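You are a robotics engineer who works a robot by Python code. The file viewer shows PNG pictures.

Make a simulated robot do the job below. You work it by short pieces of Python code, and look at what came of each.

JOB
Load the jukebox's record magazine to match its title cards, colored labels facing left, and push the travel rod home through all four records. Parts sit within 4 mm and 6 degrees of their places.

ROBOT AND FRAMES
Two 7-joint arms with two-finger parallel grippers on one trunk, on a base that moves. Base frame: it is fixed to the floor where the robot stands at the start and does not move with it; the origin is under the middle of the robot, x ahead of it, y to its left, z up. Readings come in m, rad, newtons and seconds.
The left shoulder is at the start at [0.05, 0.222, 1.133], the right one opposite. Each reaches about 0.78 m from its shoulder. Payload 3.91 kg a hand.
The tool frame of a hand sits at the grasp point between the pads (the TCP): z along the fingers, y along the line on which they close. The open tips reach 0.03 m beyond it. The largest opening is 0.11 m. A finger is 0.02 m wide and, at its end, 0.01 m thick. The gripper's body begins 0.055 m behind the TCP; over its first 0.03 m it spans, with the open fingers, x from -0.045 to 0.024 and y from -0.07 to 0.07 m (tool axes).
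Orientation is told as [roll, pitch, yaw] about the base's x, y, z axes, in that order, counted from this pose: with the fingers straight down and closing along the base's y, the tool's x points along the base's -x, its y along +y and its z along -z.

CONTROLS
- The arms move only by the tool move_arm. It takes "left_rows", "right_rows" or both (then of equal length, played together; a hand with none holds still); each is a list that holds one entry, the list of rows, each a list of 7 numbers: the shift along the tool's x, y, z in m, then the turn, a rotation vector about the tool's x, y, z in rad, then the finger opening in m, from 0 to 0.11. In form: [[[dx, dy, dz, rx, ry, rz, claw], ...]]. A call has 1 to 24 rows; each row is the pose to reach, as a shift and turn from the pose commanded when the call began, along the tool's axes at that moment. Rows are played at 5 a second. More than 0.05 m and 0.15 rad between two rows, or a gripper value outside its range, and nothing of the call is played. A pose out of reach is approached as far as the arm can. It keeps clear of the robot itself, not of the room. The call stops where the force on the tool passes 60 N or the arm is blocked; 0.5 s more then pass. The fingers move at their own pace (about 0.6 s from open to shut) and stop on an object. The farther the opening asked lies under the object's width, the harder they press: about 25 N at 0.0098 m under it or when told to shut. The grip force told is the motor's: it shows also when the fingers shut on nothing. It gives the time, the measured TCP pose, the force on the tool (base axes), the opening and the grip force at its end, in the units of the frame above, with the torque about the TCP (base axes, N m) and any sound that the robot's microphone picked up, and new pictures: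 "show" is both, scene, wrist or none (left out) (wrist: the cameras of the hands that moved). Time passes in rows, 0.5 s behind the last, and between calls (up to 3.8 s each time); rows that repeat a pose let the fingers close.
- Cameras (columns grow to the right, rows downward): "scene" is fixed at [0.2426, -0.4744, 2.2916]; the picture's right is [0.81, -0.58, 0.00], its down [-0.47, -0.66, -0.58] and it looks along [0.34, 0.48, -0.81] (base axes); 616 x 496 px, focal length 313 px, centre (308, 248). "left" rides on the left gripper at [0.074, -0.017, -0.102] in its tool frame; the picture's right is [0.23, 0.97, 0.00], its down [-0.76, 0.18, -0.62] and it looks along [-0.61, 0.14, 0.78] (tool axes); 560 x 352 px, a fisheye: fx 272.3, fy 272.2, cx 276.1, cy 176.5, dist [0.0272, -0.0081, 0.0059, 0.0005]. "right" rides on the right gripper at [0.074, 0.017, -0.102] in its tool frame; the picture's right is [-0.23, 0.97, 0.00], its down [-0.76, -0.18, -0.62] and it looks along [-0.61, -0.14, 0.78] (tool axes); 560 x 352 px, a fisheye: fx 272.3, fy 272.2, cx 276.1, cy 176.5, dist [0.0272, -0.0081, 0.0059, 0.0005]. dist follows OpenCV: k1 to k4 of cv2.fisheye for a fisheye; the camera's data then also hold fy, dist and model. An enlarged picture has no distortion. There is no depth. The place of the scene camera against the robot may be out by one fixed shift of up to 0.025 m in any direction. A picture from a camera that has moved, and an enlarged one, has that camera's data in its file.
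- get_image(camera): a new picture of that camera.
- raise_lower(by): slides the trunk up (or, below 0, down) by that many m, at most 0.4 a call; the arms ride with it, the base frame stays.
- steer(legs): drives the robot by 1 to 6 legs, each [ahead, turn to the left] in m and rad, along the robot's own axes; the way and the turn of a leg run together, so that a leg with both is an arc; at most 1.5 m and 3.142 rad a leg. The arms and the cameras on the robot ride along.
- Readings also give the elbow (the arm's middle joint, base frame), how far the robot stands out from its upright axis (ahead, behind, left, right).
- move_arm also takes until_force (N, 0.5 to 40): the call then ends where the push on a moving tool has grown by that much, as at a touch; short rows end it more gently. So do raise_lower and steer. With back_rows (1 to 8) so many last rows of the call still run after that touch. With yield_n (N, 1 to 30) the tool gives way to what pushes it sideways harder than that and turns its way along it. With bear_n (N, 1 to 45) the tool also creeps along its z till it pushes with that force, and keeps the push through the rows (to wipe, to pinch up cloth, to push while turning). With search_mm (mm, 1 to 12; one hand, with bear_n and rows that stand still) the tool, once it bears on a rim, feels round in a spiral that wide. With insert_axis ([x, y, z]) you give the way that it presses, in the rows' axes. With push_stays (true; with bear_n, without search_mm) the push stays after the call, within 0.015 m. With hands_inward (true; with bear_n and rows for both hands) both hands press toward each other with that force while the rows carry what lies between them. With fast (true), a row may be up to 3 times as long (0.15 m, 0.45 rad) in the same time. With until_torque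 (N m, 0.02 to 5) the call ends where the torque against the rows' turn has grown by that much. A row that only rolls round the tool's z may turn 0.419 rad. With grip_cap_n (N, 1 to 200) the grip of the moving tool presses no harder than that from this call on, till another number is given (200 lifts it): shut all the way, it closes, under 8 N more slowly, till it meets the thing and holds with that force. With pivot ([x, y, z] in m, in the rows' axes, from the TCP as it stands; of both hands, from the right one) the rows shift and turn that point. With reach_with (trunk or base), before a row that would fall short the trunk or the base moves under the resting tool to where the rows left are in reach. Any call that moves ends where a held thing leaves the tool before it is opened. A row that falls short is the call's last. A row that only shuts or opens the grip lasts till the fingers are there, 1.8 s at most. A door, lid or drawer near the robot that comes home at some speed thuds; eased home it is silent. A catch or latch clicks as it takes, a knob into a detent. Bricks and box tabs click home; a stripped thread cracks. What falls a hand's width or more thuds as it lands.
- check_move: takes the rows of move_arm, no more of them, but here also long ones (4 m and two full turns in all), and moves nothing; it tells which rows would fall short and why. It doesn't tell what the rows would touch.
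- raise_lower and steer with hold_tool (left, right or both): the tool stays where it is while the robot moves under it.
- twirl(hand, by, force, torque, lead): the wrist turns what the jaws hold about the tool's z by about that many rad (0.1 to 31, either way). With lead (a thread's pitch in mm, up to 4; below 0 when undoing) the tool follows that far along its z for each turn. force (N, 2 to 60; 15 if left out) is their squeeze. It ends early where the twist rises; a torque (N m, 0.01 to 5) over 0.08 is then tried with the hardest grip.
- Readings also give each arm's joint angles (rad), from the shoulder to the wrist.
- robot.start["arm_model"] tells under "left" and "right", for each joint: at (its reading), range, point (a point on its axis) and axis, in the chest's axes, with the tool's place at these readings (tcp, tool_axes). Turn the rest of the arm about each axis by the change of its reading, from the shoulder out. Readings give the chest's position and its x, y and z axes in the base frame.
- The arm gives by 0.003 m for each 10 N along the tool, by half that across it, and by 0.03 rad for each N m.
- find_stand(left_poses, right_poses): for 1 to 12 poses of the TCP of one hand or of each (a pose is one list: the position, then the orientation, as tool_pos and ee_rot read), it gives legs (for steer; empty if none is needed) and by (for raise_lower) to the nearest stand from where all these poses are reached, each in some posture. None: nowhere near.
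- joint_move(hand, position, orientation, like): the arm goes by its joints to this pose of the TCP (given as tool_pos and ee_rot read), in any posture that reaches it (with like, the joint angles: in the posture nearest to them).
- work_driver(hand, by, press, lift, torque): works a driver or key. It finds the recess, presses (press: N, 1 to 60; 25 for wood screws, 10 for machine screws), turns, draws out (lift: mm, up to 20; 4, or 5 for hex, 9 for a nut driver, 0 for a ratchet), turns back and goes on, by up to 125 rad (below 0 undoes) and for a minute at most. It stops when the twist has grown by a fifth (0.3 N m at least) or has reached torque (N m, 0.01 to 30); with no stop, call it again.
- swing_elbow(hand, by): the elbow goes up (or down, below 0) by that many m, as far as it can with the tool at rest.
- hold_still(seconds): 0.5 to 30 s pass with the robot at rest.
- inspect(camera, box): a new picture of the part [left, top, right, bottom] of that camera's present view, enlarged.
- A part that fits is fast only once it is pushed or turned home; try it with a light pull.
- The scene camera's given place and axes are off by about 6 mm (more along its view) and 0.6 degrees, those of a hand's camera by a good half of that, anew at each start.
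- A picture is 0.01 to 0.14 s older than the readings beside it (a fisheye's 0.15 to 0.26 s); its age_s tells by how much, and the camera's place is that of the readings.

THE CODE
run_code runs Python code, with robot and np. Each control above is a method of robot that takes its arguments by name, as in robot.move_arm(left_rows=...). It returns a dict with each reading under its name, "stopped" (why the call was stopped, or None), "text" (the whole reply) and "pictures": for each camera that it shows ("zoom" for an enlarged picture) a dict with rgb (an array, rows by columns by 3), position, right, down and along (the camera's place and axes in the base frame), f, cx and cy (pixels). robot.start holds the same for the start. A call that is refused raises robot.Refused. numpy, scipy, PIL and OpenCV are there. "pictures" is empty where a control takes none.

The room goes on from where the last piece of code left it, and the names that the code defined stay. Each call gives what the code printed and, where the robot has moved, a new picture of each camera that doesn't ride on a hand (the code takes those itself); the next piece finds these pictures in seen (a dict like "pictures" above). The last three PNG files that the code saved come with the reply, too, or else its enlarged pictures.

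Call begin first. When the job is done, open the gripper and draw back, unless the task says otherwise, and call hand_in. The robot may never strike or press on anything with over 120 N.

Request:
begin()

```text
The code runs in /workdir/runs/start0.
clock: 0.0
left_tool_pos: [0.3729, 0.1521, 1.098]
left_ee_rot: [0.001, -0.002, 0.002]
left_ft_force: [0.5, -0.2, -0.3]
left_wrist_torque: [0.02, 0.04, -0.01]
left_finger_gap: 0.11
left_grip_force: 0.1
left_joint angles: [1.887, 0.747, -1.41, 1.934, -1.211, 1.829, -1.887]
left_elbow: [0.2679, 0.4107, 1.2074]
right_tool_pos: [0.2943, -0.1713, 1.1254]
right_ee_rot: [-0.001, 0.0, -0.001]
right_ft_force: [0.1, -1.0, -0.4]
right_wrist_torque: [0.03, -0.02, -0.02]
right_finger_gap: 0.11
right_grip_force: 0.1
right_joint angles: [1.777, 0.819, -1.073, 2.168, -1.051, 2.002, -1.641]
right_elbow: [0.2577, -0.4259, 1.1881]
trunk travel left (down, up): [-0.375, 0.107]
robot x, y, heading: [-0.0015, 0.0009, 0.003]
stands out: [0.419, 0.293, 0.472, 0.497]
chest position: [-0.0, 0.0006, 1.1329]
chest axes: [[1.0, 0.0, 0.0], [0.0, 1.0, 0.0], [0.0, 0.0, 1.0]]
at 0 s; pictures: scene
```

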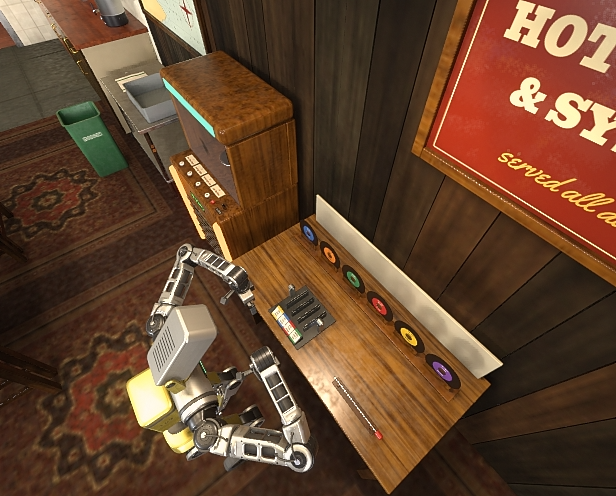

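```python
from PIL import Image
import json
print(robot.start.keys())
print(robot.start['arm_model'])
def save(p,name):
    Image.fromarray(np.asarray(p['rgb']).astype(np.uint8)).save(name)
r=robot.inspect(camera='scene',box=[255,270,355,360]); save(r['pictures']['zoom'],'a.png')
print({k:v for k,v in r['pictures']['zoom'].items() if k!='rgb'}, r['pictures']['zoom']['rgb'].shape)
r=robot.inspect(camera='scene',box=[285,205,485,405]); save(r['pictures']['zoom'],'b.png')
r=robot.inspect(camera='scene',box=[310,360,410,450]); save(r['pictures']['zoom'],'c.png')
print({k:v for k,v in robot.start['pictures']['scene'].items() if k!='rgb'})
```

```text
dict_keys(['stopped', 'text', 'clock', 'left_tool_pos', 'left_ee_rot', 'left_ft_force', 'left_wrist_torque', 'left_finger_gap', 'left_grip_force', 'left_joint angles', 'left_elbow', 'right_tool_pos', 'right_ee_rot', 'right_ft_force', 'right_wrist_torque', 'right_finger_gap', 'right_grip_force', 'right_joint angles', 'right_elbow', 'trunk travel left (down, up)', 'robot x, y, heading', 'stands out', 'chest position', 'chest axes', 'pictures', 'arm_model'])
{'left': {'at': [1.88653, 0.747, -1.4104, 1.934, -1.21056, 1.82893, -1.88722], 'range': [[-1.15192, 2.96706], [-0.40143, 2.56563], [-2.56563, 2.56563], [0.03491, 2.51327], [-2.86234, 2.86234], [-2.00713, 2.00713], [-3.00197, 3.00197]], 'point': [[0.05, 0.1578, 0.0], [0.05, 0.2222, 0.0], [0.1123, 0.2829, 0.0203], [0.2693, 0.41, 0.075], [0.3143, 0.3329, 0.1054], [0.3734, 0.153, 0.1555], [0.3735, 0.153, 0.1005]], 'axis': [[0.0, -1.0, 0.0], [-0.3106, 0.0, 0.9506], [-0.6974, -0.6795, -0.2279], [0.4098, -0.1172, -0.9046], [-0.3018, 0.9184, -0.2557], [0.95, 0.3122, 0.0002], [-0.0004, 0.0004, 1.0]], 'slides': [False, False, False, False, False, False, False], 'tcp': [0.3735, 0.1529, -0.0345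], 'tool_axes': [[-1.0, -0.001, -0.0004], [-0.001, 1.0, -0.0004], [0.0004, -0.0004, -1.0]]}, 'right': {'at': [1.77657, 0.81908, -1.07268, 2.16735, -1.05104, 2.00119, -1.64043], 'range': [[-1.15192, 2.96706], [-0.40143, 2.56563], [-2.56563, 2.56563], [0.03491, 2.51327], [-2.86234, 2.86234], [-2.00713, 2.00713], [-3.00197, 3.00197]], 'point': [[0.05, -0.1578, 0.0], [0.05, -0.2222, 0.0], [0.1097, -0.2875, 0.0125], [0.2595, -0.4277, 0.0535], [0.2824, -0.3494, 0.101], [0.2948, -0.1719, 0.1826], [0.2949, -0.1719, 0.1276]], 'axis': [[0.0, -1.0, 0.0], [0.2043, 0.0, -0.9789], [0.6684, -0.7306, 0.1395], [-0.5212, -0.3262, 0.7886], [0.0634, 0.9067, 0.417], [-0.9975, 0.07, -0.0005], [0.0004, -0.0003, -1.0]], 'slides': [False, False, False, False, False, False, False], 'tcp': [0.2949, -0.1719, -0.0074], 'tool_axes': [[-1.0, 0.0004, -0.0004], [0.0004, 1.0, -0.0003], [0.0004, -0.0003, -1.0]]}}
{'position': array([ 0.2426, -0.4744,  2.2916]), 'right': array([ 0.8131, -0.5821,  0.    ]), 'down': array([-0.4722, -0.6596, -0.5848]), 'along': array([ 0.3404,  0.4755, -0.8112]), 'f': 1726.9, 'cx': 324.5, 'cy': -121.2, 'age_s': 0.049} (496, 616, 3)
{'position': array([ 0.2426, -0.4744,  2.2916]), 'right': array([ 0.8131, -0.5821,  0.    ]), 'down': array([-0.4722, -0.6596, -0.5848]), 'along': array([ 0.3404,  0.4755, -0.8112]), 'f': 313.4, 'cx': 308.0, 'cy': 248.0, 'age_s': 0.049}
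at 0 s; pictures: a.png, b.png, c.png
```

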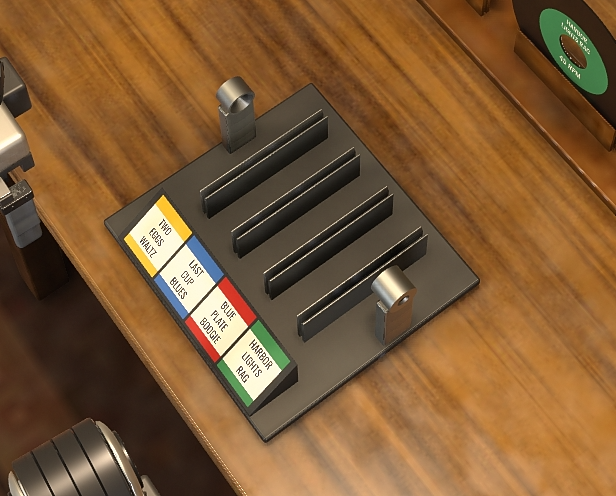

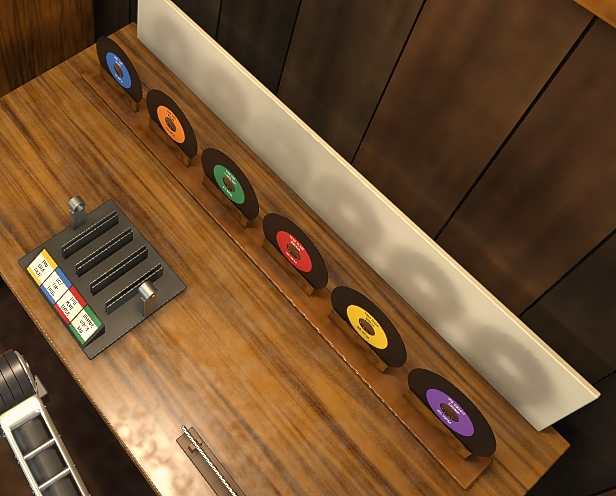

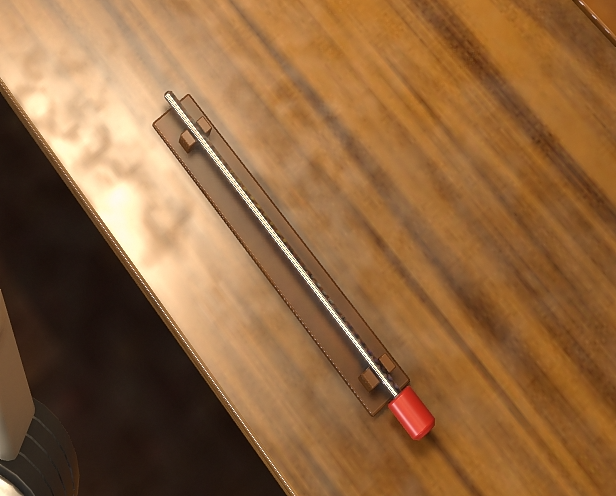

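```python
ims=[]
for (u,v) in [(309,233),(330,254),(353,278),(378,304),(408,336),(442,371)]:
    r=robot.inspect(camera='scene',box=[u-26,v-26,u+26,v+26]); ims.append(np.asarray(r['pictures']['zoom']['rgb']))
print(ims[0].shape)
Image.fromarray(np.vstack([np.hstack(ims[:3]),np.hstack(ims[3:])])).save('a.png')
r=robot.get_image(camera='left'); save(r['pictures']['left'],'b.png'); print({k:v for k,v in r['pictures']['left'].items() if k!='rgb'})
r=robot.get_image(camera='right'); save(r['pictures']['right'],'c.png'); print({k:v for k,v in r['pictures']['right'].items() if k!='rgb'})
print(r['text'])
```

```text
(496, 616, 3)
{'position': array([0.3001, 0.1352, 1.1998]), 'right': array([-0.2288,  0.9734,  0.0018]), 'down': array([0.7616, 0.178 , 0.6231]), 'along': array([ 0.6063,  0.144 , -0.7821]), 'f': 272.3, 'cx': 276.1, 'cy': 176.5, 'fy': 272.2, 'dist': array([ 0.0272, -0.0081,  0.0059,  0.0005]), 'model': 'fisheye', 'age_s': 0.225}
{'position': array([ 0.2217, -0.1546,  1.2284]), 'right': array([ 2.284e-01,  9.736e-01, -5.000e-04]), 'down': array([ 0.7607, -0.1781,  0.6243]), 'along': array([ 0.6077, -0.143 , -0.7812]), 'f': 272.3, 'cx': 276.1, 'cy': 176.5, 'fy': 272.2, 'dist': array([ 0.0272, -0.0081,  0.0059,  0.0005]), 'model': 'fisheye', 'age_s': 0.201}
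taken
at 0 s; pictures: a.png, b.png, c.png
```

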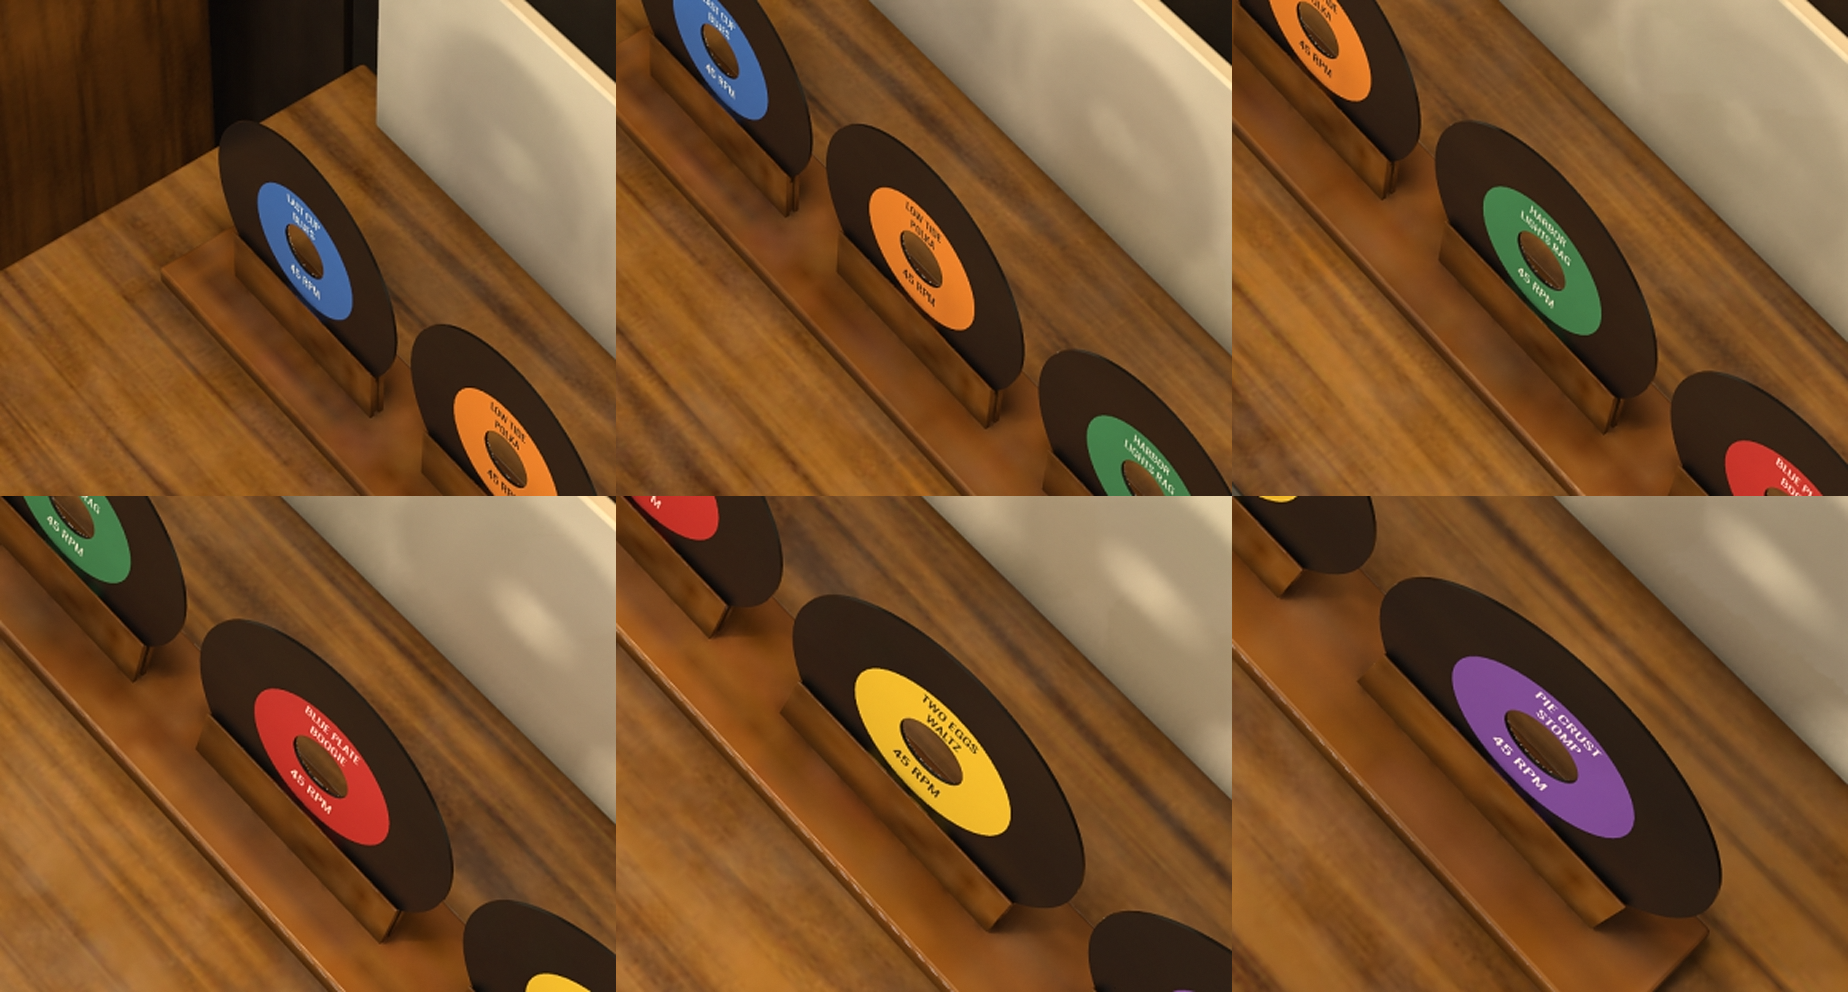

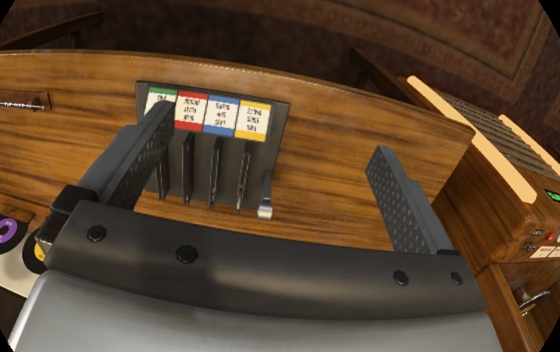

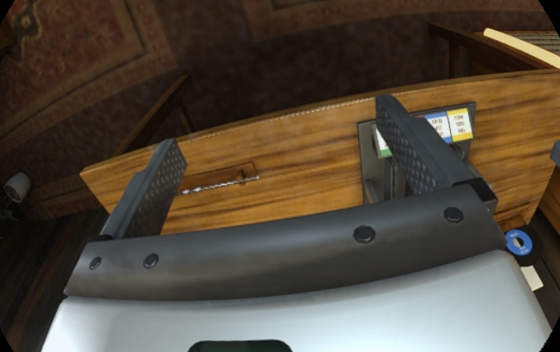

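```python
import cv2
from scipy.spatial.transform import Rotation as Rot
def ray(p,u,v):
    if p.get('model')=='fisheye':
        K=np.array([[p['f'],0,p['cx']],[0,p['fy'],p['cy']],[0,0,1]])
        xy=cv2.fisheye.undistortPoints(np.array([[[u,v]]],float),K,np.array(p['dist'],float))[0,0]
    else:
        xy=np.array([(u-p['cx'])/p['f'],(v-p['cy'])/p.get('fy',p['f'])])
    d=np.array(p['right'])*xy[0]+np.array(p['down'])*xy[1]+np.array(p['along'])
    return np.array(p['position'],float),d/np.linalg.norm(d)
def proj(p,X):
    X=np.atleast_2d(X)-np.array(p['position'])
    c=np.stack([X@np.array(p['right']),X@np.array(p['down']),X@np.array(p['along'])],1)
    if p.get('model')=='fisheye':
        r=np.hypot(c[:,0],c[:,1]); th=np.arctan2(r,c[:,2]); k=p['dist']
        td=th*(1+k[0]*th**2+k[1]*th**4+k[2]*th**6+k[3]*th**8)
        return np.stack([p['cx']+p['f']*td*c[:,0]/r,p['cy']+p['fy']*td*c[:,1]/r],1)
    return np.stack([p['cx']+p['f']*c[:,0]/c[:,2],p['cy']+p['f']*c[:,1]/c[:,2]],1)
def tri(obs):
    A=np.zeros((3,3));b=np.zeros(3);rs=[]
    for p,u,v in obs:
        o,d=ray(p,u,v);M=np.eye(3)-np.outer(d,d);A+=M;b+=M@o;rs.append((o,M))
    X=np.linalg.solve(A,b)
    return X,[round(float(np.linalg.norm(M@(X-o))),4) for o,M in rs]
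def onz(p,u,v,z):
    o,d=ray(p,u,v);return o+d*(z-o[2])/d[2]
def onplane(p,u,v,P,n):
    o,d=ray(p,u,v);return o+d*((np.array(P)-o)@n)/(d@n)
np.set_printoptions(precision=4,suppress=True)
S1=robot.inspect(camera='scene',box=[255,270,355,360])['pictures']['zoom']
L1=robot.inspect(camera='left',box=[120,65,310,235])['pictures']['zoom']; save(L1,'a.png')
R1=robot.inspect(camera='right',box=[340,80,500,210])['pictures']['zoom']; save(R1,'b.png')
print({k:v for k,v in L1.items() if k!='rgb'},L1['rgb'].shape)
```

```text
{'position': array([0.3001, 0.1352, 1.1998]), 'right': array([-0.2288,  0.9734,  0.0018]), 'down': array([0.7616, 0.178 , 0.6231]), 'along': array([ 0.6063,  0.144 , -0.7821]), 'f': 689.5, 'cx': 468.8, 'cy': 363.2, 'age_s': 0.225} (560, 560, 3)
at 0 s; pictures: a.png, b.png
```

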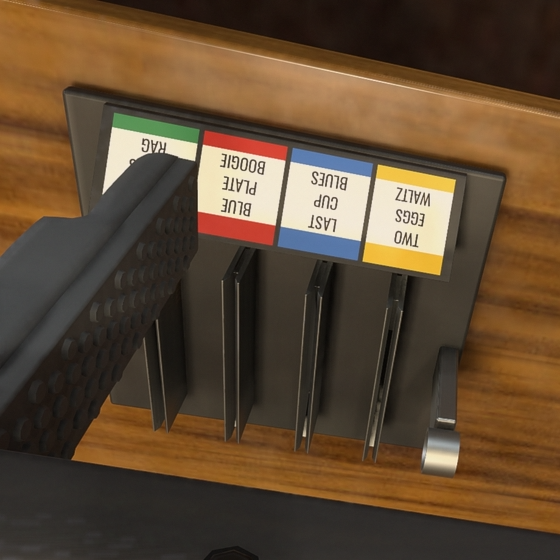

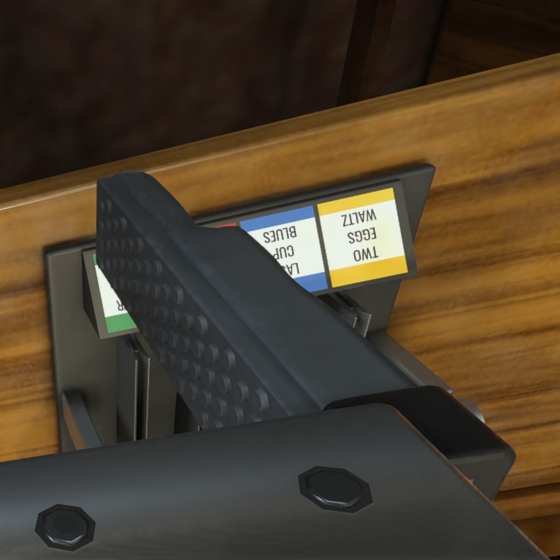

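```python
print('base front-left',tri([(L1,506,175),(R1,434,165)]), tri([(L1,506,175),(R1,434,165),(S1,105,222)]))
print('base front-right',tri([(L1,65,88),(R1,45,248)]), tri([(L1,65,88),(R1,45,248),(S1,266,439)]))
print('yellow near-left',tri([(L1,456,180),(R1,393,187)]),tri([(L1,456,180),(R1,393,187),(S1,125,237)]))
print('yellow far-left',tri([(L1,441,275),(R1,408,273)]),tri([(L1,441,275),(R1,408,273),(S1,163,195)]))
print('left post top',tri([(L1,441,455),(S1,233,90)]))
S0=robot.start['pictures']['scene']
for z in (0.8,0.85,0.9):
  print(z,[onz(S0,u,v,z) for u,v in [(309,233),(330,254),(353,278),(378,304),(408,336),(442,371),(337,378),(379,435),(390,494),(490,385)]])
```

```text
base front-left (array([0.4656, 0.1981, 0.7938]), [0.0008, 0.0008]) (array([0.4708, 0.202 , 0.7876]), [0.0042, 0.0014, 0.0043])
base front-right (array([ 0.4715, -0.0609,  0.7918]), [0.0011, 0.0011]) (array([ 0.4751, -0.0584,  0.7921]), [0.0038, 0.0048, 0.0082])
yellow near-left (array([0.4709, 0.168 , 0.8037]), [0.0002, 0.0002]) (array([0.4761, 0.1719, 0.7984]), [0.0044, 0.0017, 0.0053])
yellow far-left (array([0.5188, 0.1696, 0.8374]), [0.0008, 0.0008]) (array([0.5227, 0.1724, 0.834 ]), [0.0032, 0.0003, 0.0032])
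left post top (array([0.6206, 0.1962, 0.8909]), [0.0047, 0.0047])
0.8 [array([0.9389, 0.4878, 0.8   ]), array([0.9471, 0.291 , 0.8   ]), array([0.9512, 0.0911, 0.8   ]), array([ 0.9555, -0.1036,  0.8   ]), array([ 0.9571, -0.3145,  0.8   ]), array([ 0.9631, -0.5206,  0.8   ]), array([ 0.5537, -0.2649,  0.8   ]), array([ 0.5548, -0.5386,  0.8   ]), array([ 0.4569, -0.7029,  0.8   ]), array([ 1.0901, -0.6854,  0.8   ])]
0.85 [array([0.9155, 0.4555, 0.85  ]), array([0.9235, 0.2654, 0.85  ]), array([0.9274, 0.0722, 0.85  ]), array([ 0.9316, -0.116 ,  0.85  ]), array([ 0.9332, -0.3199,  0.85  ]), array([ 0.939 , -0.5191,  0.85  ]), array([ 0.5432, -0.2719,  0.85  ]), array([ 0.5444, -0.5365,  0.85  ]), array([ 0.4497, -0.6952,  0.85  ]), array([ 1.0617, -0.6783,  0.85  ])]
0.9 [array([0.8922, 0.4233, 0.9   ]), array([0.8999, 0.2397, 0.9   ]), array([0.9037, 0.0532, 0.9   ]), array([ 0.9077, -0.1285,  0.9   ]), array([ 0.9092, -0.3252,  0.9   ]), array([ 0.9148, -0.5175,  0.9   ]), array([ 0.5328, -0.2789,  0.9   ]), array([ 0.5339, -0.5343,  0.9   ]), array([ 0.4425, -0.6875,  0.9   ]), array([ 1.0333, -0.6712,  0.9   ])]
at 0 s; pictures: none, as the robot has not moved
```

```python
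for y in (0.44,0.065,-0.12,-0.32):
    for yaw in (np.pi/2,-np.pi/2):
        for hand in ('left','right'):
            try:
                r=robot.find_stand(**{hand+'_poses':[[0.92,y,0.94,0,0,yaw],[0.92,y,1.05,0,0,yaw]]})
                print(y,round(yaw,2),hand,r['text'])
            except robot.Refused as e: print('ref',e)
r=robot.inspect(camera='scene',box=[100,220,380,496]); save(r['pictures']['zoom'],'a.png')
r=robot.inspect(camera='right',box=[60,0,500,200]); save(r['pictures']['zoom'],'b.png')
r=robot.inspect(camera='left',box=[0,0,500,200]); save(r['pictures']['zoom'],'c.png')
```

```text
0.44 1.57 left legs: [[0.0, 0.785], [0.3182, 0.0], [0.0, -1.833]]
by: -0.1
0.44 1.57 right legs: [[0.0, 0.785], [0.3182, 0.0], [0.0, 0.785]]
by: 0.0
0.44 -1.57 left legs: [[0.0, 0.785], [0.3182, 0.0], [0.0, -1.833]]
by: -0.1
0.44 -1.57 right legs: [[0.0, 0.785], [0.3182, 0.0], [0.0, 0.785]]
by: 0.0
0.065 1.57 left legs: [[0.0, 0.321], [0.2372, 0.0], [0.0, -1.892]]
by: 0.0
0.065 1.57 right legs: [[0.225, 0.0], [0.0, 1.571]]
by: 0.0
0.065 -1.57 left legs: [[0.0, 0.321], [0.2372, 0.0], [0.0, -1.892]]
by: 0.0
0.065 -1.57 right legs: [[0.225, 0.0], [0.0, 1.571]]
by: 0.0
-0.12 1.57 left legs: [[0.0, -0.321], [0.2372, 0.0], [0.0, -1.25]]
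by: 0.0
-0.12 1.57 right legs: [[0.0, -0.588], [0.2704, 0.0], [0.0, 2.159]]
by: 0.0
-0.12 -1.57 left legs: [[0.0, -0.321], [0.2372, 0.0], [0.0, -1.25]]
by: 0.0
-0.12 -1.57 right legs: [[0.0, -0.588], [0.2704, 0.0], [0.0, 2.159]]
by: 0.0
-0.32 1.57 left legs: [[0.0, -0.785], [0.3182, 0.0], [0.0, -0.785]]
by: 0.0
-0.32 1.57 right legs: [[0.0, -1.03], [0.4373, 0.0], [0.0, 2.601]]
by: 0.0
-0.32 -1.57 left legs: [[0.0, -0.785], [0.3182, 0.0], [0.0, -0.785]]
by: 0.0
-0.32 -1.57 right legs: [[0.0, -1.03], [0.4373, 0.0], [0.0, 2.601]]
by: 0.0
at 0 s; pictures: scene, a.png, b.png, c.png
```

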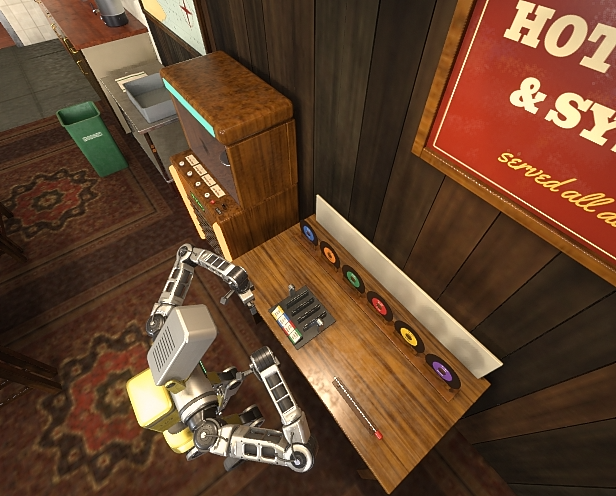

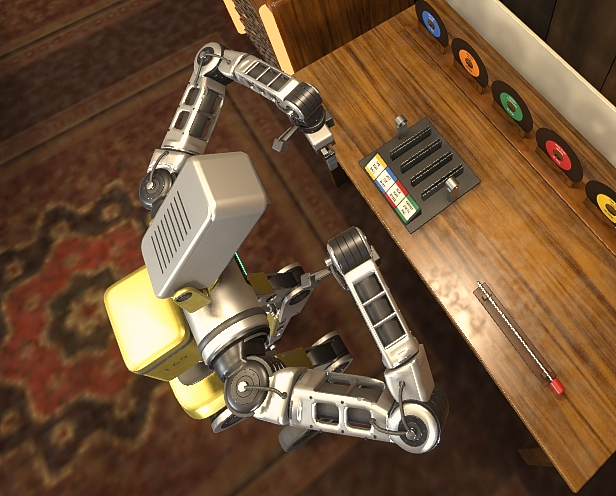

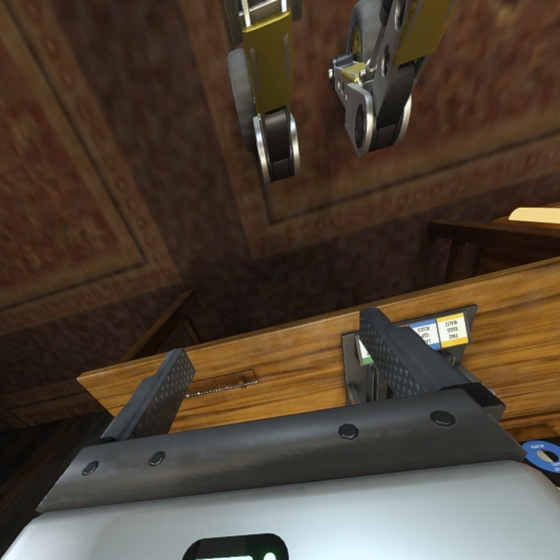

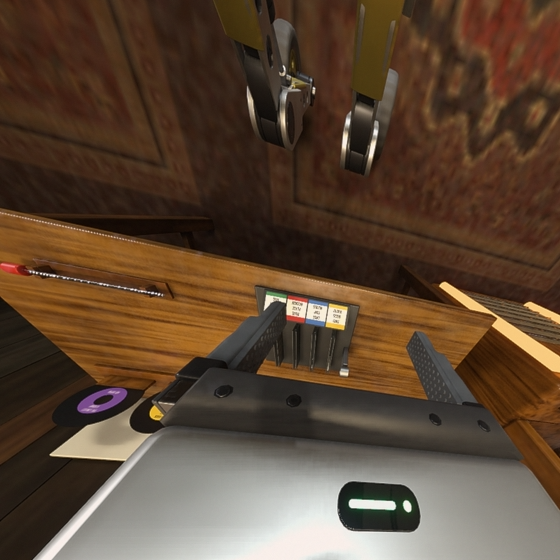

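```python
Rz=robot.inspect(camera='right',box=[60,0,500,200])['pictures']['zoom']
Lz=robot.inspect(camera='left',box=[0,0,500,200])['pictures']['zoom']
Sz=robot.inspect(camera='scene',box=[100,220,380,496])['pictures']['zoom']
print('right knee',tri([(Rz,281,178),(Lz,274,146)]),tri([(Rz,281,178),(Lz,274,146),(Sz,345,350)]))
print('left knee',tri([(Rz,380,148),(Lz,357,172)]))
print('table left front corner',tri([(Lz,493,340),(Sz,298,80)]))
print('table right front corner',tri([(Rz,78,377),(S0,390,494)]))
print('jukebox pts',[onz(S0,226,262,z) for z in (0,0.3,0.6,0.78)])
print('edge',[onz(Rz,u,v,0.78) for u,v in [(78,377),(300,322),(555,258)]],[onz(Lz,u,v,0.78) for u,v in [(5,210),(250,267),(493,340)]])
print('legs',onz(Rz,192,292,0),onz(Rz,432,225,0),onz(Lz,213,220,0),onz(Lz,403,266,0))
r=robot.inspect(camera='scene',box=[130,120,330,320]); save(r['pictures']['zoom'],'a.png')
r=robot.inspect(camera='scene',box=[170,340,290,460]); save(r['pictures']['zoom'],'b.png')
```

```text
right knee (array([ 0.184 , -0.1212,  0.4502]), [0.0013, 0.0013]) (array([ 0.1845, -0.1229,  0.4445]), [0.0031, 0.0006, 0.0028])
left knee (array([0.1813, 0.1276, 0.4407]), [0.0029, 0.0029])
table left front corner (array([0.4402, 0.4888, 0.8967]), [0.0107, 0.0107])
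table right front corner (array([ 0.4543, -0.7081,  0.7778]), [0.006, 0.006])
jukebox pts [array([0.5342, 1.1631, 0.    ]), array([0.4961, 0.9488, 0.3   ]), array([0.4579, 0.7344, 0.6   ]), array([0.435 , 0.6058, 0.78  ])]
edge [array([ 0.4473, -0.7067,  0.78  ]), array([ 0.4294, -0.142 ,  0.78  ]), array([0.4135, 0.3159, 0.78  ])] [array([ 0.4382, -0.5209,  0.78  ]), array([ 0.4363, -0.0729,  0.78  ]), array([0.4828, 0.6356, 0.78  ])]
legs [ 0.4933 -0.6518 -0.    ] [0.4689 0.5266 0.    ] [ 0.4784 -0.6302 -0.    ] [0.451  0.5297 0.    ]
at 0 s; pictures: a.png, b.png
```

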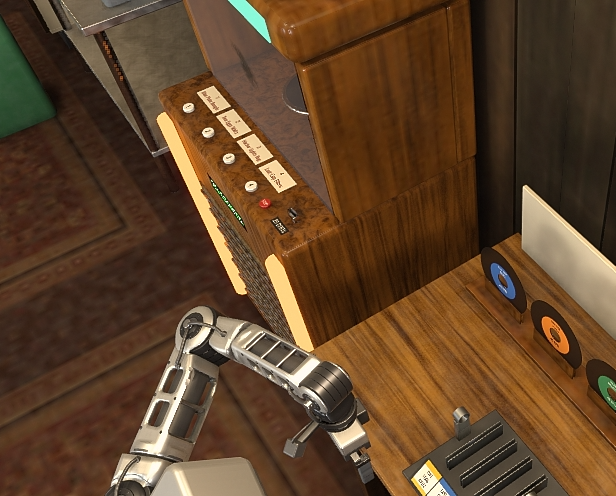

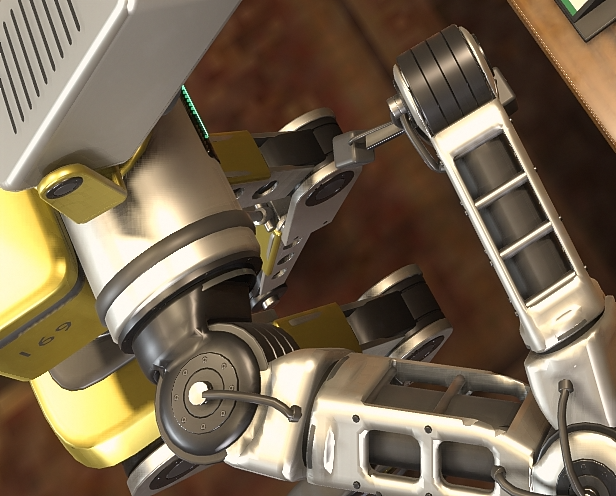

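```python
R0=np.diag([-1.,1,-1])
def RM(rpy): return Rot.from_euler('xyz',rpy).as_matrix()@R0
def RPY(R): return Rot.from_matrix(R@R0.T).as_euler('xyz')
ST=dict(robot.start)
GAP={'left':0.11,'right':0.11}
def upd(r):
    for k,v in r.items():
        if k not in('pictures',): ST[k]=v
    return r
def pose(h): return np.array(ST[h+'_tool_pos'],float),RM(ST[h+'_ee_rot'])
def mkrows(h,p,R,gap=None,step=0.035,astep=0.12,minn=1):
    p0,Rc=pose(h)
    d=Rc.T@(np.array(p,float)-p0); rv=Rot.from_matrix(Rc.T@R).as_rotvec()
    n=int(max(minn,np.ceil(np.linalg.norm(d)/step),np.ceil(np.linalg.norm(rv)/astep)))
    g=GAP[h] if gap is None else gap
    return [[*map(float,d*(i+1)/n),*map(float,rv*(i+1)/n),float(g)] for i in range(n)]
def brief(h,r=None):
    s=ST
    print(h,'pos',np.array(s[h+'_tool_pos']),'rpy',np.array(s[h+'_ee_rot']),'F',s[h+'_ft_force'],'T',s[h+'_wrist_torque'],'gap',s[h+'_finger_gap'],'grip',s[h+'_grip_force'],'q',s[h+'_joint angles'],'elb',s[h+'_elbow'],'stop',s.get('stopped'))
def go(h,p=None,rpy=None,gap=None,step=0.035,astep=0.12,check=True,verbose=True,**kw):
    p0,Rc=pose(h)
    p=p0 if p is None else np.array(p,float)
    R=Rc if rpy is None else RM(rpy)
    if gap is not None: GAP[h]=gap
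    for it in range(4):
        rows=mkrows(h,p,R,None,step,astep)
        last=len(rows)<=24; rows=rows[:24]
        r=upd(robot.move_arm(**{h+'_rows':[rows]},**kw))
        if r['stopped'] or last: break
    e=np.linalg.norm(pose(h)[0]-p)
    if verbose: brief(h)
    if r['stopped'] or e>0.004: print('!! err',round(e,4),r['text'][:700])
    return r
def chk(h,p,rpy):
    p0,Rc=pose(h); R=RM(rpy)
    d=Rc.T@(np.array(p,float)-p0); rv=Rot.from_matrix(Rc.T@R).as_rotvec()
    r=robot.check_move(**{h+'_rows':[[[*map(float,d),*map(float,rv),GAP[h]]]]})
    print(r['text']); return r
def shot(cam,name=None,box=None):
    if box is None: p=robot.get_image(camera=cam)['pictures'][cam]
    else: p=robot.inspect(camera=cam,box=[int(round(b)) for b in box])['pictures']['zoom']
    if name: save(p,name)
    return p
chk('right',[0.25,-0.40,1.10],[0,0,np.pi/2])
chk('right',[0.25,-0.40,1.10],[0,0,-np.pi/2])
chk('left',[0.25,0.40,1.10],[0,0,-np.pi/2])
chk('left',[0.25,0.40,1.10],[0,0,np.pi/2])
shot('scene','a.png',[180,150,230,205]);
```

```text
right hand would fall short: row 1 (row 1: joint 6, 7 at its end (1 is at the shoulder); short by 0.101 m and 0.698 rad; another posture of the arm reaches the last pose; with reach_with the robot looks for a place from which the rows are in reach)
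right hand would fall short: row 1 (row 1: joint 1, 6 at its end (1 is at the shoulder); short by 0.055 m and 0.349 rad; another posture of the arm reaches the last pose; with reach_with the robot looks for a place from which the rows are in reach)
left hand would fall short: row 1 (row 1: joint 6, 7 at its end (1 is at the shoulder); short by 0.121 m and 0.698 rad; another posture of the arm reaches the last pose; with reach_with the robot looks for a place from which the rows are in reach)
left hand would fall short: row 1 (row 1: joint 1, 6 at its end (1 is at the shoulder); short by 0.046 m and 0.244 rad; another posture of the arm reaches the last pose; with reach_with the robot looks for a place from which the rows are in reach)
at 0 s; pictures: scene, a.png
```

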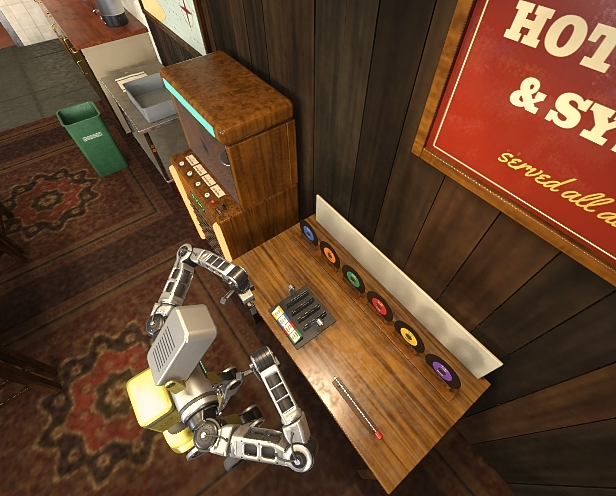

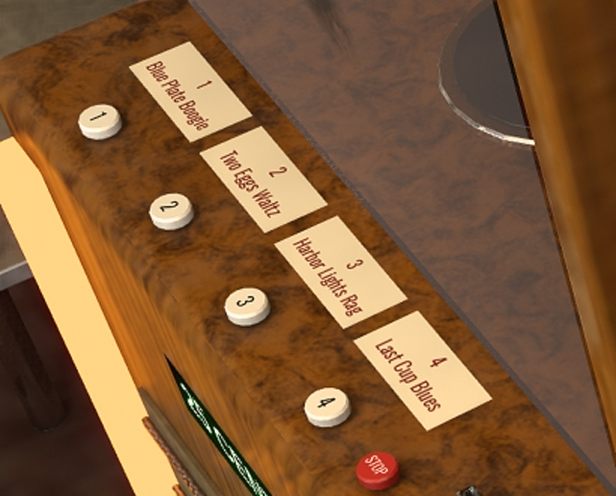

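```python
Sb=shot('scene',None,[170,340,290,460])
for z in (1.05,1.15,1.25): print('led',onz(Sb,195,110,z),'head front',onz(Sb,215,25,z+0.2))
print('thigh cover lower end R',tri([(Rz,275,108),(Lz,262,55),(Sb,355,325)]))
print('thigh cover upper end R',tri([(Rz,266,20),(Sb,290,322)]))
print('thigh cover lower end L',tri([(Lz,370,97),(Rz,415,60),(Sb,260,160)]))
A=shot('right','a.png',[180,0,480,60]);B=shot('left','b.png',[130,0,430,60])
AM=robot.start['arm_model']
def fk(h,q):
    m=AM[h]; R=np.eye(3); t=np.zeros(3); pts=[]
    for i in range(7):
        a=np.array(m['axis'][i]);a/=np.linalg.norm(a);P=np.array(m['point'][i])
        pts.append(R@P+t)
        Ri=Rot.from_rotvec(a*(q[i]-m['at'][i])).as_matrix(); ti=P-Ri@P
        t=R@ti+t; R=R@Ri
    return R@np.array(m['tcp'])+t, R@np.array(m['tool_axes']).T, np.array(pts)
from scipy.optimize import least_squares
def ik(h,p,R,q0,w=0.002):
    rg=np.array(AM[h]['range']); q0=np.clip(q0,rg[:,0]+1e-3,rg[:,1]-1e-3)
    def f(q):
        pp,RR,_=fk(h,q); return np.r_[pp-p,0.2*Rot.from_matrix(RR@R.T).as_rotvec(),w*(q-q0)]
    s=least_squares(f,q0,bounds=(rg[:,0],rg[:,1])); return s.x,np.linalg.norm(s.fun[:6])
for h in ('left','right'):
    qs=[np.array(AM[h]['at']) for _ in range(1)]
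    best=max(((np.linalg.norm(fk(h,[1.5,0.3,0,e,0,0,0])[0]-np.array(AM[h]['point'][1])),e) for e in np.linspace(0.035,1,20)))
    print(h,best, fk(h,[1.5,0.3,0,0.035,0,0,0])[2])
```

```text
led [0.1083 0.0324 1.05  ] head front [0.1712 0.0031 1.25  ]
led [ 0.1191 -0.0084  1.15  ] head front [ 0.1781 -0.0427  1.35  ]
led [ 0.1299 -0.0492  1.25  ] head front [ 0.1849 -0.0886  1.45  ]
thigh cover lower end R (array([ 0.0921, -0.1079,  0.5605]), [0.0098, 0.0109, 0.0132])
thigh cover upper end R (array([ 0.076 , -0.1237,  0.8153]), [0.0044, 0.0044])
thigh cover lower end L (array([0.0939, 0.1253, 0.584 ]), [0.0066, 0.0017, 0.0072])
left (np.float64(0.7767168292195603), np.float64(0.08578947368421053)) [[ 0.05    0.1578  0.    ]
 [ 0.05    0.2222  0.    ]
 [ 0.1351  0.2486 -0.0061]
 [ 0.335   0.3102 -0.0002]
 [ 0.4223  0.3377 -0.0232]
 [ 0.6093  0.3956 -0.0296]
 [ 0.6618  0.4117 -0.0314]]
right (np.float64(0.7766790719007438), np.float64(0.08578947368421053)) [[ 0.05   -0.1578  0.    ]
 [ 0.05   -0.2222  0.    ]
 [ 0.1351 -0.2486 -0.006 ]
 [ 0.335  -0.3102 -0.0002]
 [ 0.4224 -0.3377 -0.0232]
 [ 0.6093 -0.3955 -0.0295]
 [ 0.6618 -0.4117 -0.0313]]
at 0 s; pictures: a.png, b.png
```

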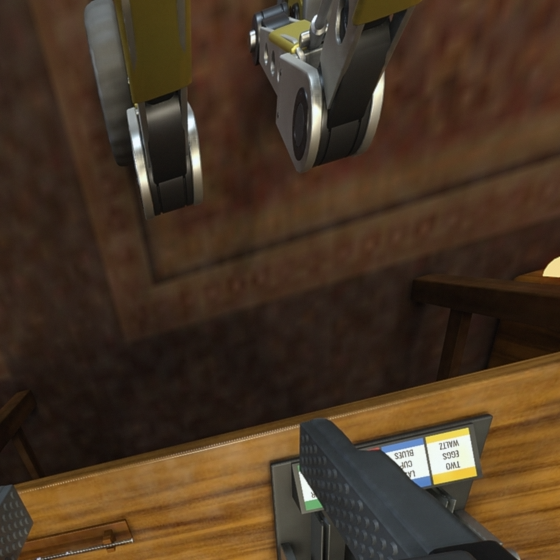

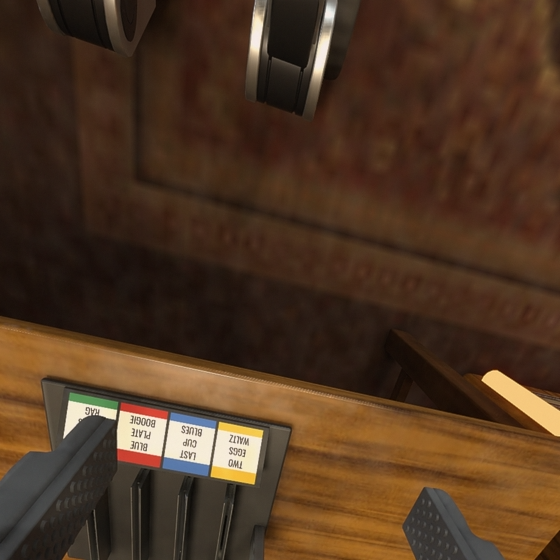

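```python
go('left',[0.36,0.20,1.03],[0,0,np.pi/2])
H1=shot('left','a.png',[330,0,560,230]); H1f=shot('left','c.png')
go('left',[0.32,0.30,0.93],[0,0,np.pi/2+0.3])
H2=shot('left','b.png',[330,0,560,230])
print(ST['text'])
```

```text
left pos [0.3602 0.2022 1.0294] rpy [ 0.001 -0.001  1.573] F [-0.5, -0.2, -0.1] T [0.01, 0.04, 0.03] gap 0.11 grip 0.0 q [1.939, 0.962, -1.677, 2.11, -1.29, 1.632, -0.424] elb [0.2278, 0.4553, 1.1994] stop None
left pos [0.3207 0.3    0.9307] rpy [0.002 0.005 1.867] F [-0.9, 0.3, 0.0] T [-0.01, 0.02, -0.01] gap 0.11 grip 0.0 q [1.752, 1.382, -1.81, 2.276, -1.58, 1.499, -0.386] elb [0.1229, 0.5067, 1.1396] stop None
clock: 4.8
left_tool_pos: [0.3207, 0.3, 0.9307]
left_ee_rot: [0.002, 0.005, 1.867]
left_ft_force: [-0.9, 0.3, 0.0]
left_wrist_torque: [-0.01, 0.02, -0.01]
left_finger_gap: 0.11
left_grip_force: 0.0
left_joint angles: [1.752, 1.382, -1.81, 2.276, -1.58, 1.499, -0.386]
left_elbow: [0.1229, 0.5067, 1.1396]
right_tool_pos: [0.2943, -0.1715, 1.1254]
right_ee_rot: [-0.001, 0.0, -0.001]
right_ft_force: [0.1, -0.7, -0.2]
right_wrist_torque: [-0.02, 0.0, 0.0]
right_finger_gap: 0.11
right_grip_force: 0.0
right_joint angles: [1.778, 0.819, -1.072, 2.166, -1.049, 2.002, -1.641]
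right_elbow: [0.2602, -0.427, 1.1831]
left joints allow a turn about the tool's z of: [2.618, -3.316]
trunk travel left (down, up): [-0.375, 0.107]
robot x, y, heading: [-0.0015, 0.0009, 0.003]
stands out: [0.391, 0.293, 0.575, 0.497]
chest position: [0.0003, -0.0004, 1.1332]
chest axes: [[1.0, 0.0, 0.0], [0.0, 1.0, 0.0001], [0.0, -0.0001, 1.0]]
at 5 s; pictures: scene, a.png, c.png, b.png
```

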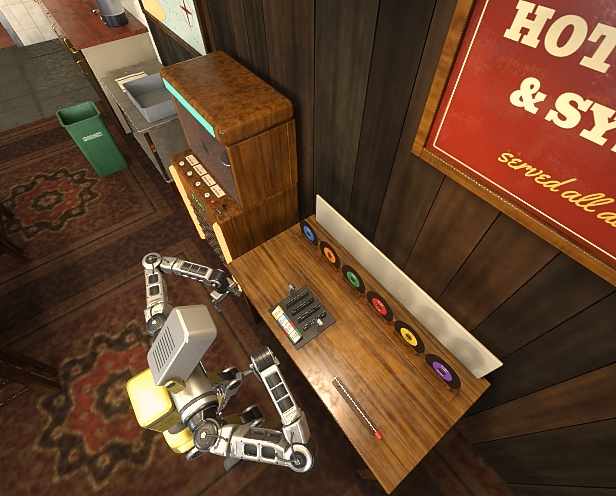

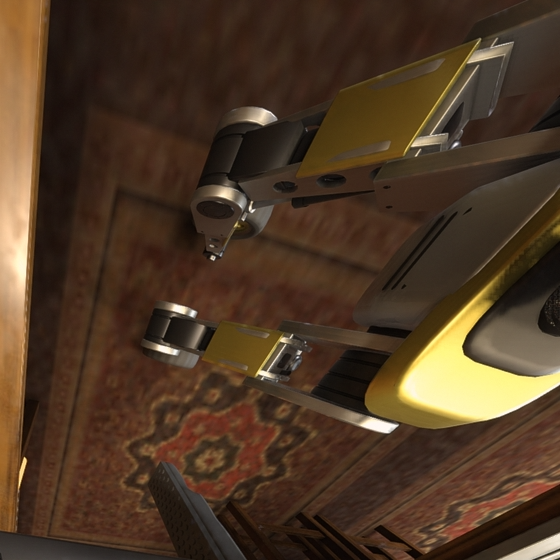

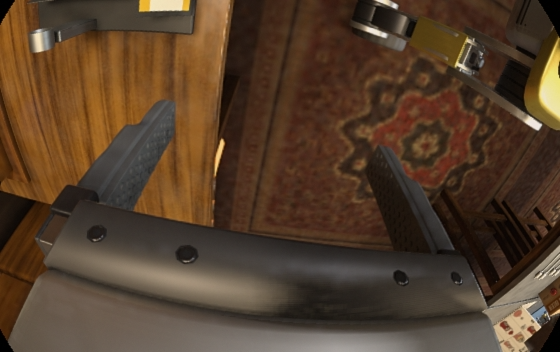

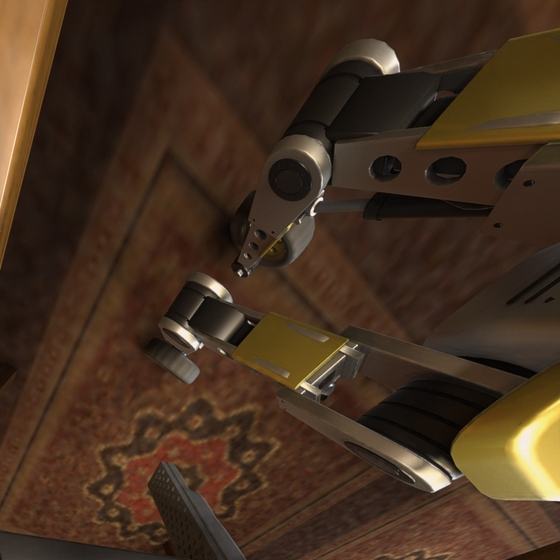

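```python
print('cover top corner outer',tri([(H1,256,378),(H2,294,390)]))
print('cover top corner inner',tri([(H1,283,331),(H2,348,339)]))
print('cover low corner',tri([(H1,201,360),(H2,233,355)]))
print('hip plate top',tri([(H1,390,433),(H2,432,492)]),tri([(H1,400,424),(H2,452,482)]))
print('pelvis corner',tri([(H1,397,395),(H2,487,452)]))
print('edge',onz(H1,48,10,0.78),onz(H1,22,450,0.78),onz(H2,68,0,0.78),onz(H2,2,260,0.78))
for u,v in [(365,400),(420,320),(500,235),(555,180)]:
    o,d=ray(H1,u,v); print(u,v,[o+d*(z-o[2])/d[2] for z in (0.8,0.85,0.9)])
for u,v in [(452,450),(500,398),(555,358)]:
    o,d=ray(H2,u,v); print(u,v,[o+d*(z-o[2])/d[2] for z in (0.8,0.85,0.9)])
```

```text
cover top corner outer (array([0.0208, 0.1488, 0.6743]), [0.0009, 0.0009])
cover top corner inner (array([0.0296, 0.0779, 0.6776]), [0.0007, 0.0007])
cover low corner (array([0.0939, 0.1495, 0.5952]), [0.0003, 0.0003])
hip plate top (array([-0.1274,  0.1624,  0.8105]), [0.0001, 0.0001]) (array([-0.115 ,  0.1471,  0.8169]), [0.0008, 0.0008])
pelvis corner (array([-0.0547,  0.1204,  0.8303]), [0.0043, 0.0043])
edge [ 0.434  -0.0357  0.78  ] [0.4162 0.3368 0.78  ] [0.4252 0.1242 0.78  ] [0.4221 0.2351 0.78  ]
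365 400 [array([-0.0545,  0.1326,  0.8   ]), array([0.0105, 0.132 , 0.85  ]), array([0.0755, 0.1313, 0.9   ])]
420 320 [array([-0.0245,  0.0454,  0.8   ]), array([0.036 , 0.0578, 0.85  ]), array([0.0964, 0.0702, 0.9   ])]
500 235 [array([-0.0233, -0.0239,  0.8   ]), array([ 0.037 , -0.0011,  0.85  ]), array([0.0973, 0.0217, 0.9   ])]
555 180 [array([-0.0255, -0.0589,  0.8   ]), array([ 0.0351, -0.0308,  0.85  ]), array([ 0.0958, -0.0028,  0.9   ])]
452 450 [array([-0.086 ,  0.1241,  0.8   ]), array([0.0093, 0.1478, 0.85  ]), array([0.1045, 0.1715, 0.9   ])]
500 398 [array([-0.0462,  0.0798,  0.8   ]), array([0.0406, 0.113 , 0.85  ]), array([0.1273, 0.1461, 0.9   ])]
555 358 [array([-0.0365,  0.045 ,  0.8   ]), array([0.0482, 0.0856, 0.85  ]), array([0.1329, 0.1262, 0.9   ])]
at 5 s; pictures: none, as the robot has not moved
```

```python
go('left',[0.33,0.25,1.08],[0,0,np.pi/2])
go('right',[0.33,-0.22,1.08],[0,0,-np.pi/2])
r=upd(robot.steer(legs=[[0.25,0]]))
print(r['text'])
shot('left','a.png'); shot('right','b.png');
```

```text
left pos [0.3258 0.2492 1.0789] rpy [0.001 0.001 1.573] F [-0.6, 0.4, 0.7] T [-0.02, -0.02, 0.0] gap 0.11 grip 0.1 q [2.059, 1.147, -1.614, 2.171, -1.171, 1.784, -0.506] elb [0.1745, 0.4843, 1.1998] stop None
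!! err 0.0044 clock: 6.3
left_tool_pos: [0.3258, 0.2492, 1.0789]
left_ee_rot: [0.001, 0.001, 1.573]
left_ft_force: [-0.6, 0.4, 0.7]
left_wrist_torque: [-0.02, -0.02, 0.0]
left_finger_gap: 0.11
left_grip_force: 0.1
left_joint angles: [2.059, 1.147, -1.614, 2.171, -1.171, 1.784, -0.506]
left_elbow: [0.1745, 0.4843, 1.1998]
right_tool_pos: [0.2943, -0.1712, 1.1255]
right_ee_rot: [-0.001, 0.0, -0.001]
right_ft_force: [-0.8, -0.1, -0.3]
right_wrist_torque: [0.02, -0.02, 0.01]
right_finger_gap: 0.11
right_grip_force: 0.0
right_joint angles: [1.773, 0.82, -1.073, 2.171, -1.054, 1.998, -1.641]
right_elbow: [0.2587, -0.4301, 1.1883]
left joints allow a turn about the tool's z of: [2.443, -3.491]
trunk travel left 
right pos [ 0.3322 -0.2216  1.0796] rpy [ 0.     0.    -1.568] F [-0.7, 0.3, 0.6] T [-0.04, 0.0, 0.02] gap 0.11 grip 0.2 q [1.99, 1.044, -1.527, 2.152, -1.164, 1.787, -0.414] elb [0.1995, -0.4683, 1.1974] stop None
clock: 11.6
left_tool_pos: [0.5749, 0.2497, 1.0778]
left_ee_rot: [0.0, 0.0, 1.574]
left_ft_force: [0.1, -0.7, 1.1]
left_wrist_torque: [-0.03, -0.03, -0.02]
left_finger_gap: 0.11
left_grip_force: 0.1
left_joint angles: [2.063, 1.145, -1.611, 2.164, -1.166, 1.791, -0.506]
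left_elbow: [0.4228, 0.4842, 1.1974]
right_tool_pos: [0.578, -0.2197, 1.0807]
right_ee_rot: [0.0, 0.0, -1.568]
right_ft_force: [-0.8, 0.3, 0.0]
right_wrist_torque: [-0.03, -0.02, -0.03]
right_finger_gap: 0.11
right_grip_force: 0.1
right_joint angles: [1.99, 1.044, -1.525, 2.154, -1.164, 1.787, -0.414]
right_elbow: [0.4512, -0.4678, 1.2003]
trunk travel left (down, up): [-0.374, 0.109]
robot x, y, heading: [0.247, 0.0021, -0.001]
stands out: [0.401, 0.293, 0.546, 0.53]
chest position: [0.2468, -0.0014, 1.1317]
chest axes: [[1.0, 0.0, -0.0002], [0.0, 1.0, 0.0], [0.0002, 0.0, 1.0]]
at 12 s; pictures: scene, a.png, b.png
```

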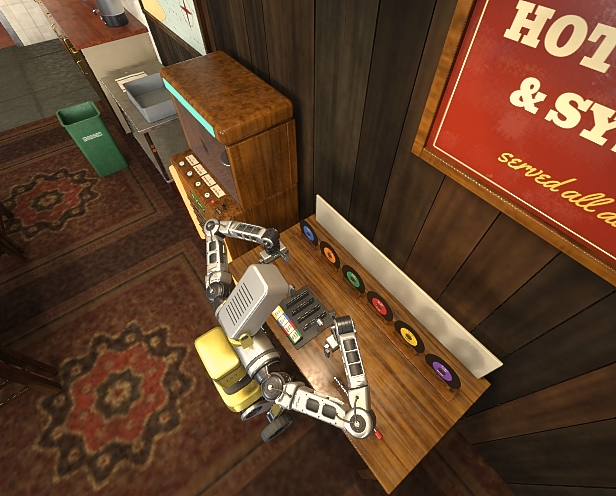

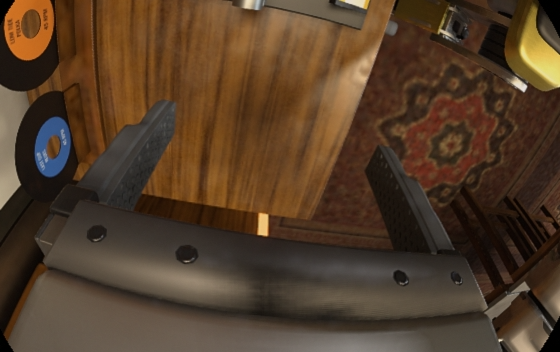

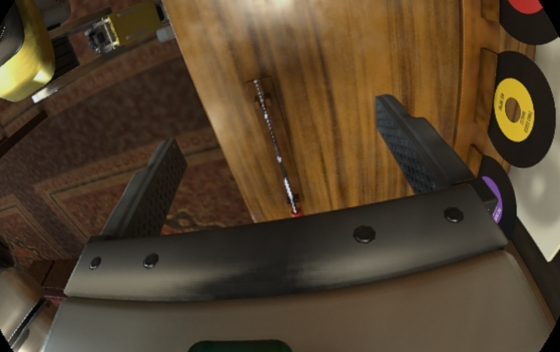

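```python
A1=shot('left','a.png',[0,0,140,210]); B1=shot('right','b.png',[440,0,560,180]); T1=shot('right','c.png',[0,0,200,120])
for p in (A1,B1,T1): print({k:v for k,v in p.items() if k!='rgb'})
```

```text
{'position': array([0.592 , 0.177 , 1.1811]), 'right': array([-0.9729, -0.2313,  0.0008]), 'down': array([-0.1807,  0.7623,  0.6216]), 'along': array([-0.1444,  0.6045, -0.7833]), 'f': 240.3, 'cx': 515.1, 'cy': 515.1, 'age_s': 0.225}
{'position': array([ 0.5956, -0.1465,  1.1825]), 'right': array([ 0.9741, -0.226 ,  0.0016]), 'down': array([-0.1779, -0.7617,  0.623 ]), 'along': array([-0.1396, -0.6072, -0.7822]), 'f': 258.7, 'cx': 5.0, 'cy': 554.6, 'age_s': 0.201}
{'position': array([ 0.5956, -0.1465,  1.1825]), 'right': array([ 0.9741, -0.226 ,  0.0016]), 'down': array([-0.1779, -0.7617,  0.623 ]), 'along': array([-0.1396, -0.6072, -0.7822]), 'f': 290.3, 'cx': 622.5, 'cy': 622.5, 'age_s': 0.201}
at 12 s; pictures: a.png, b.png, c.png
```

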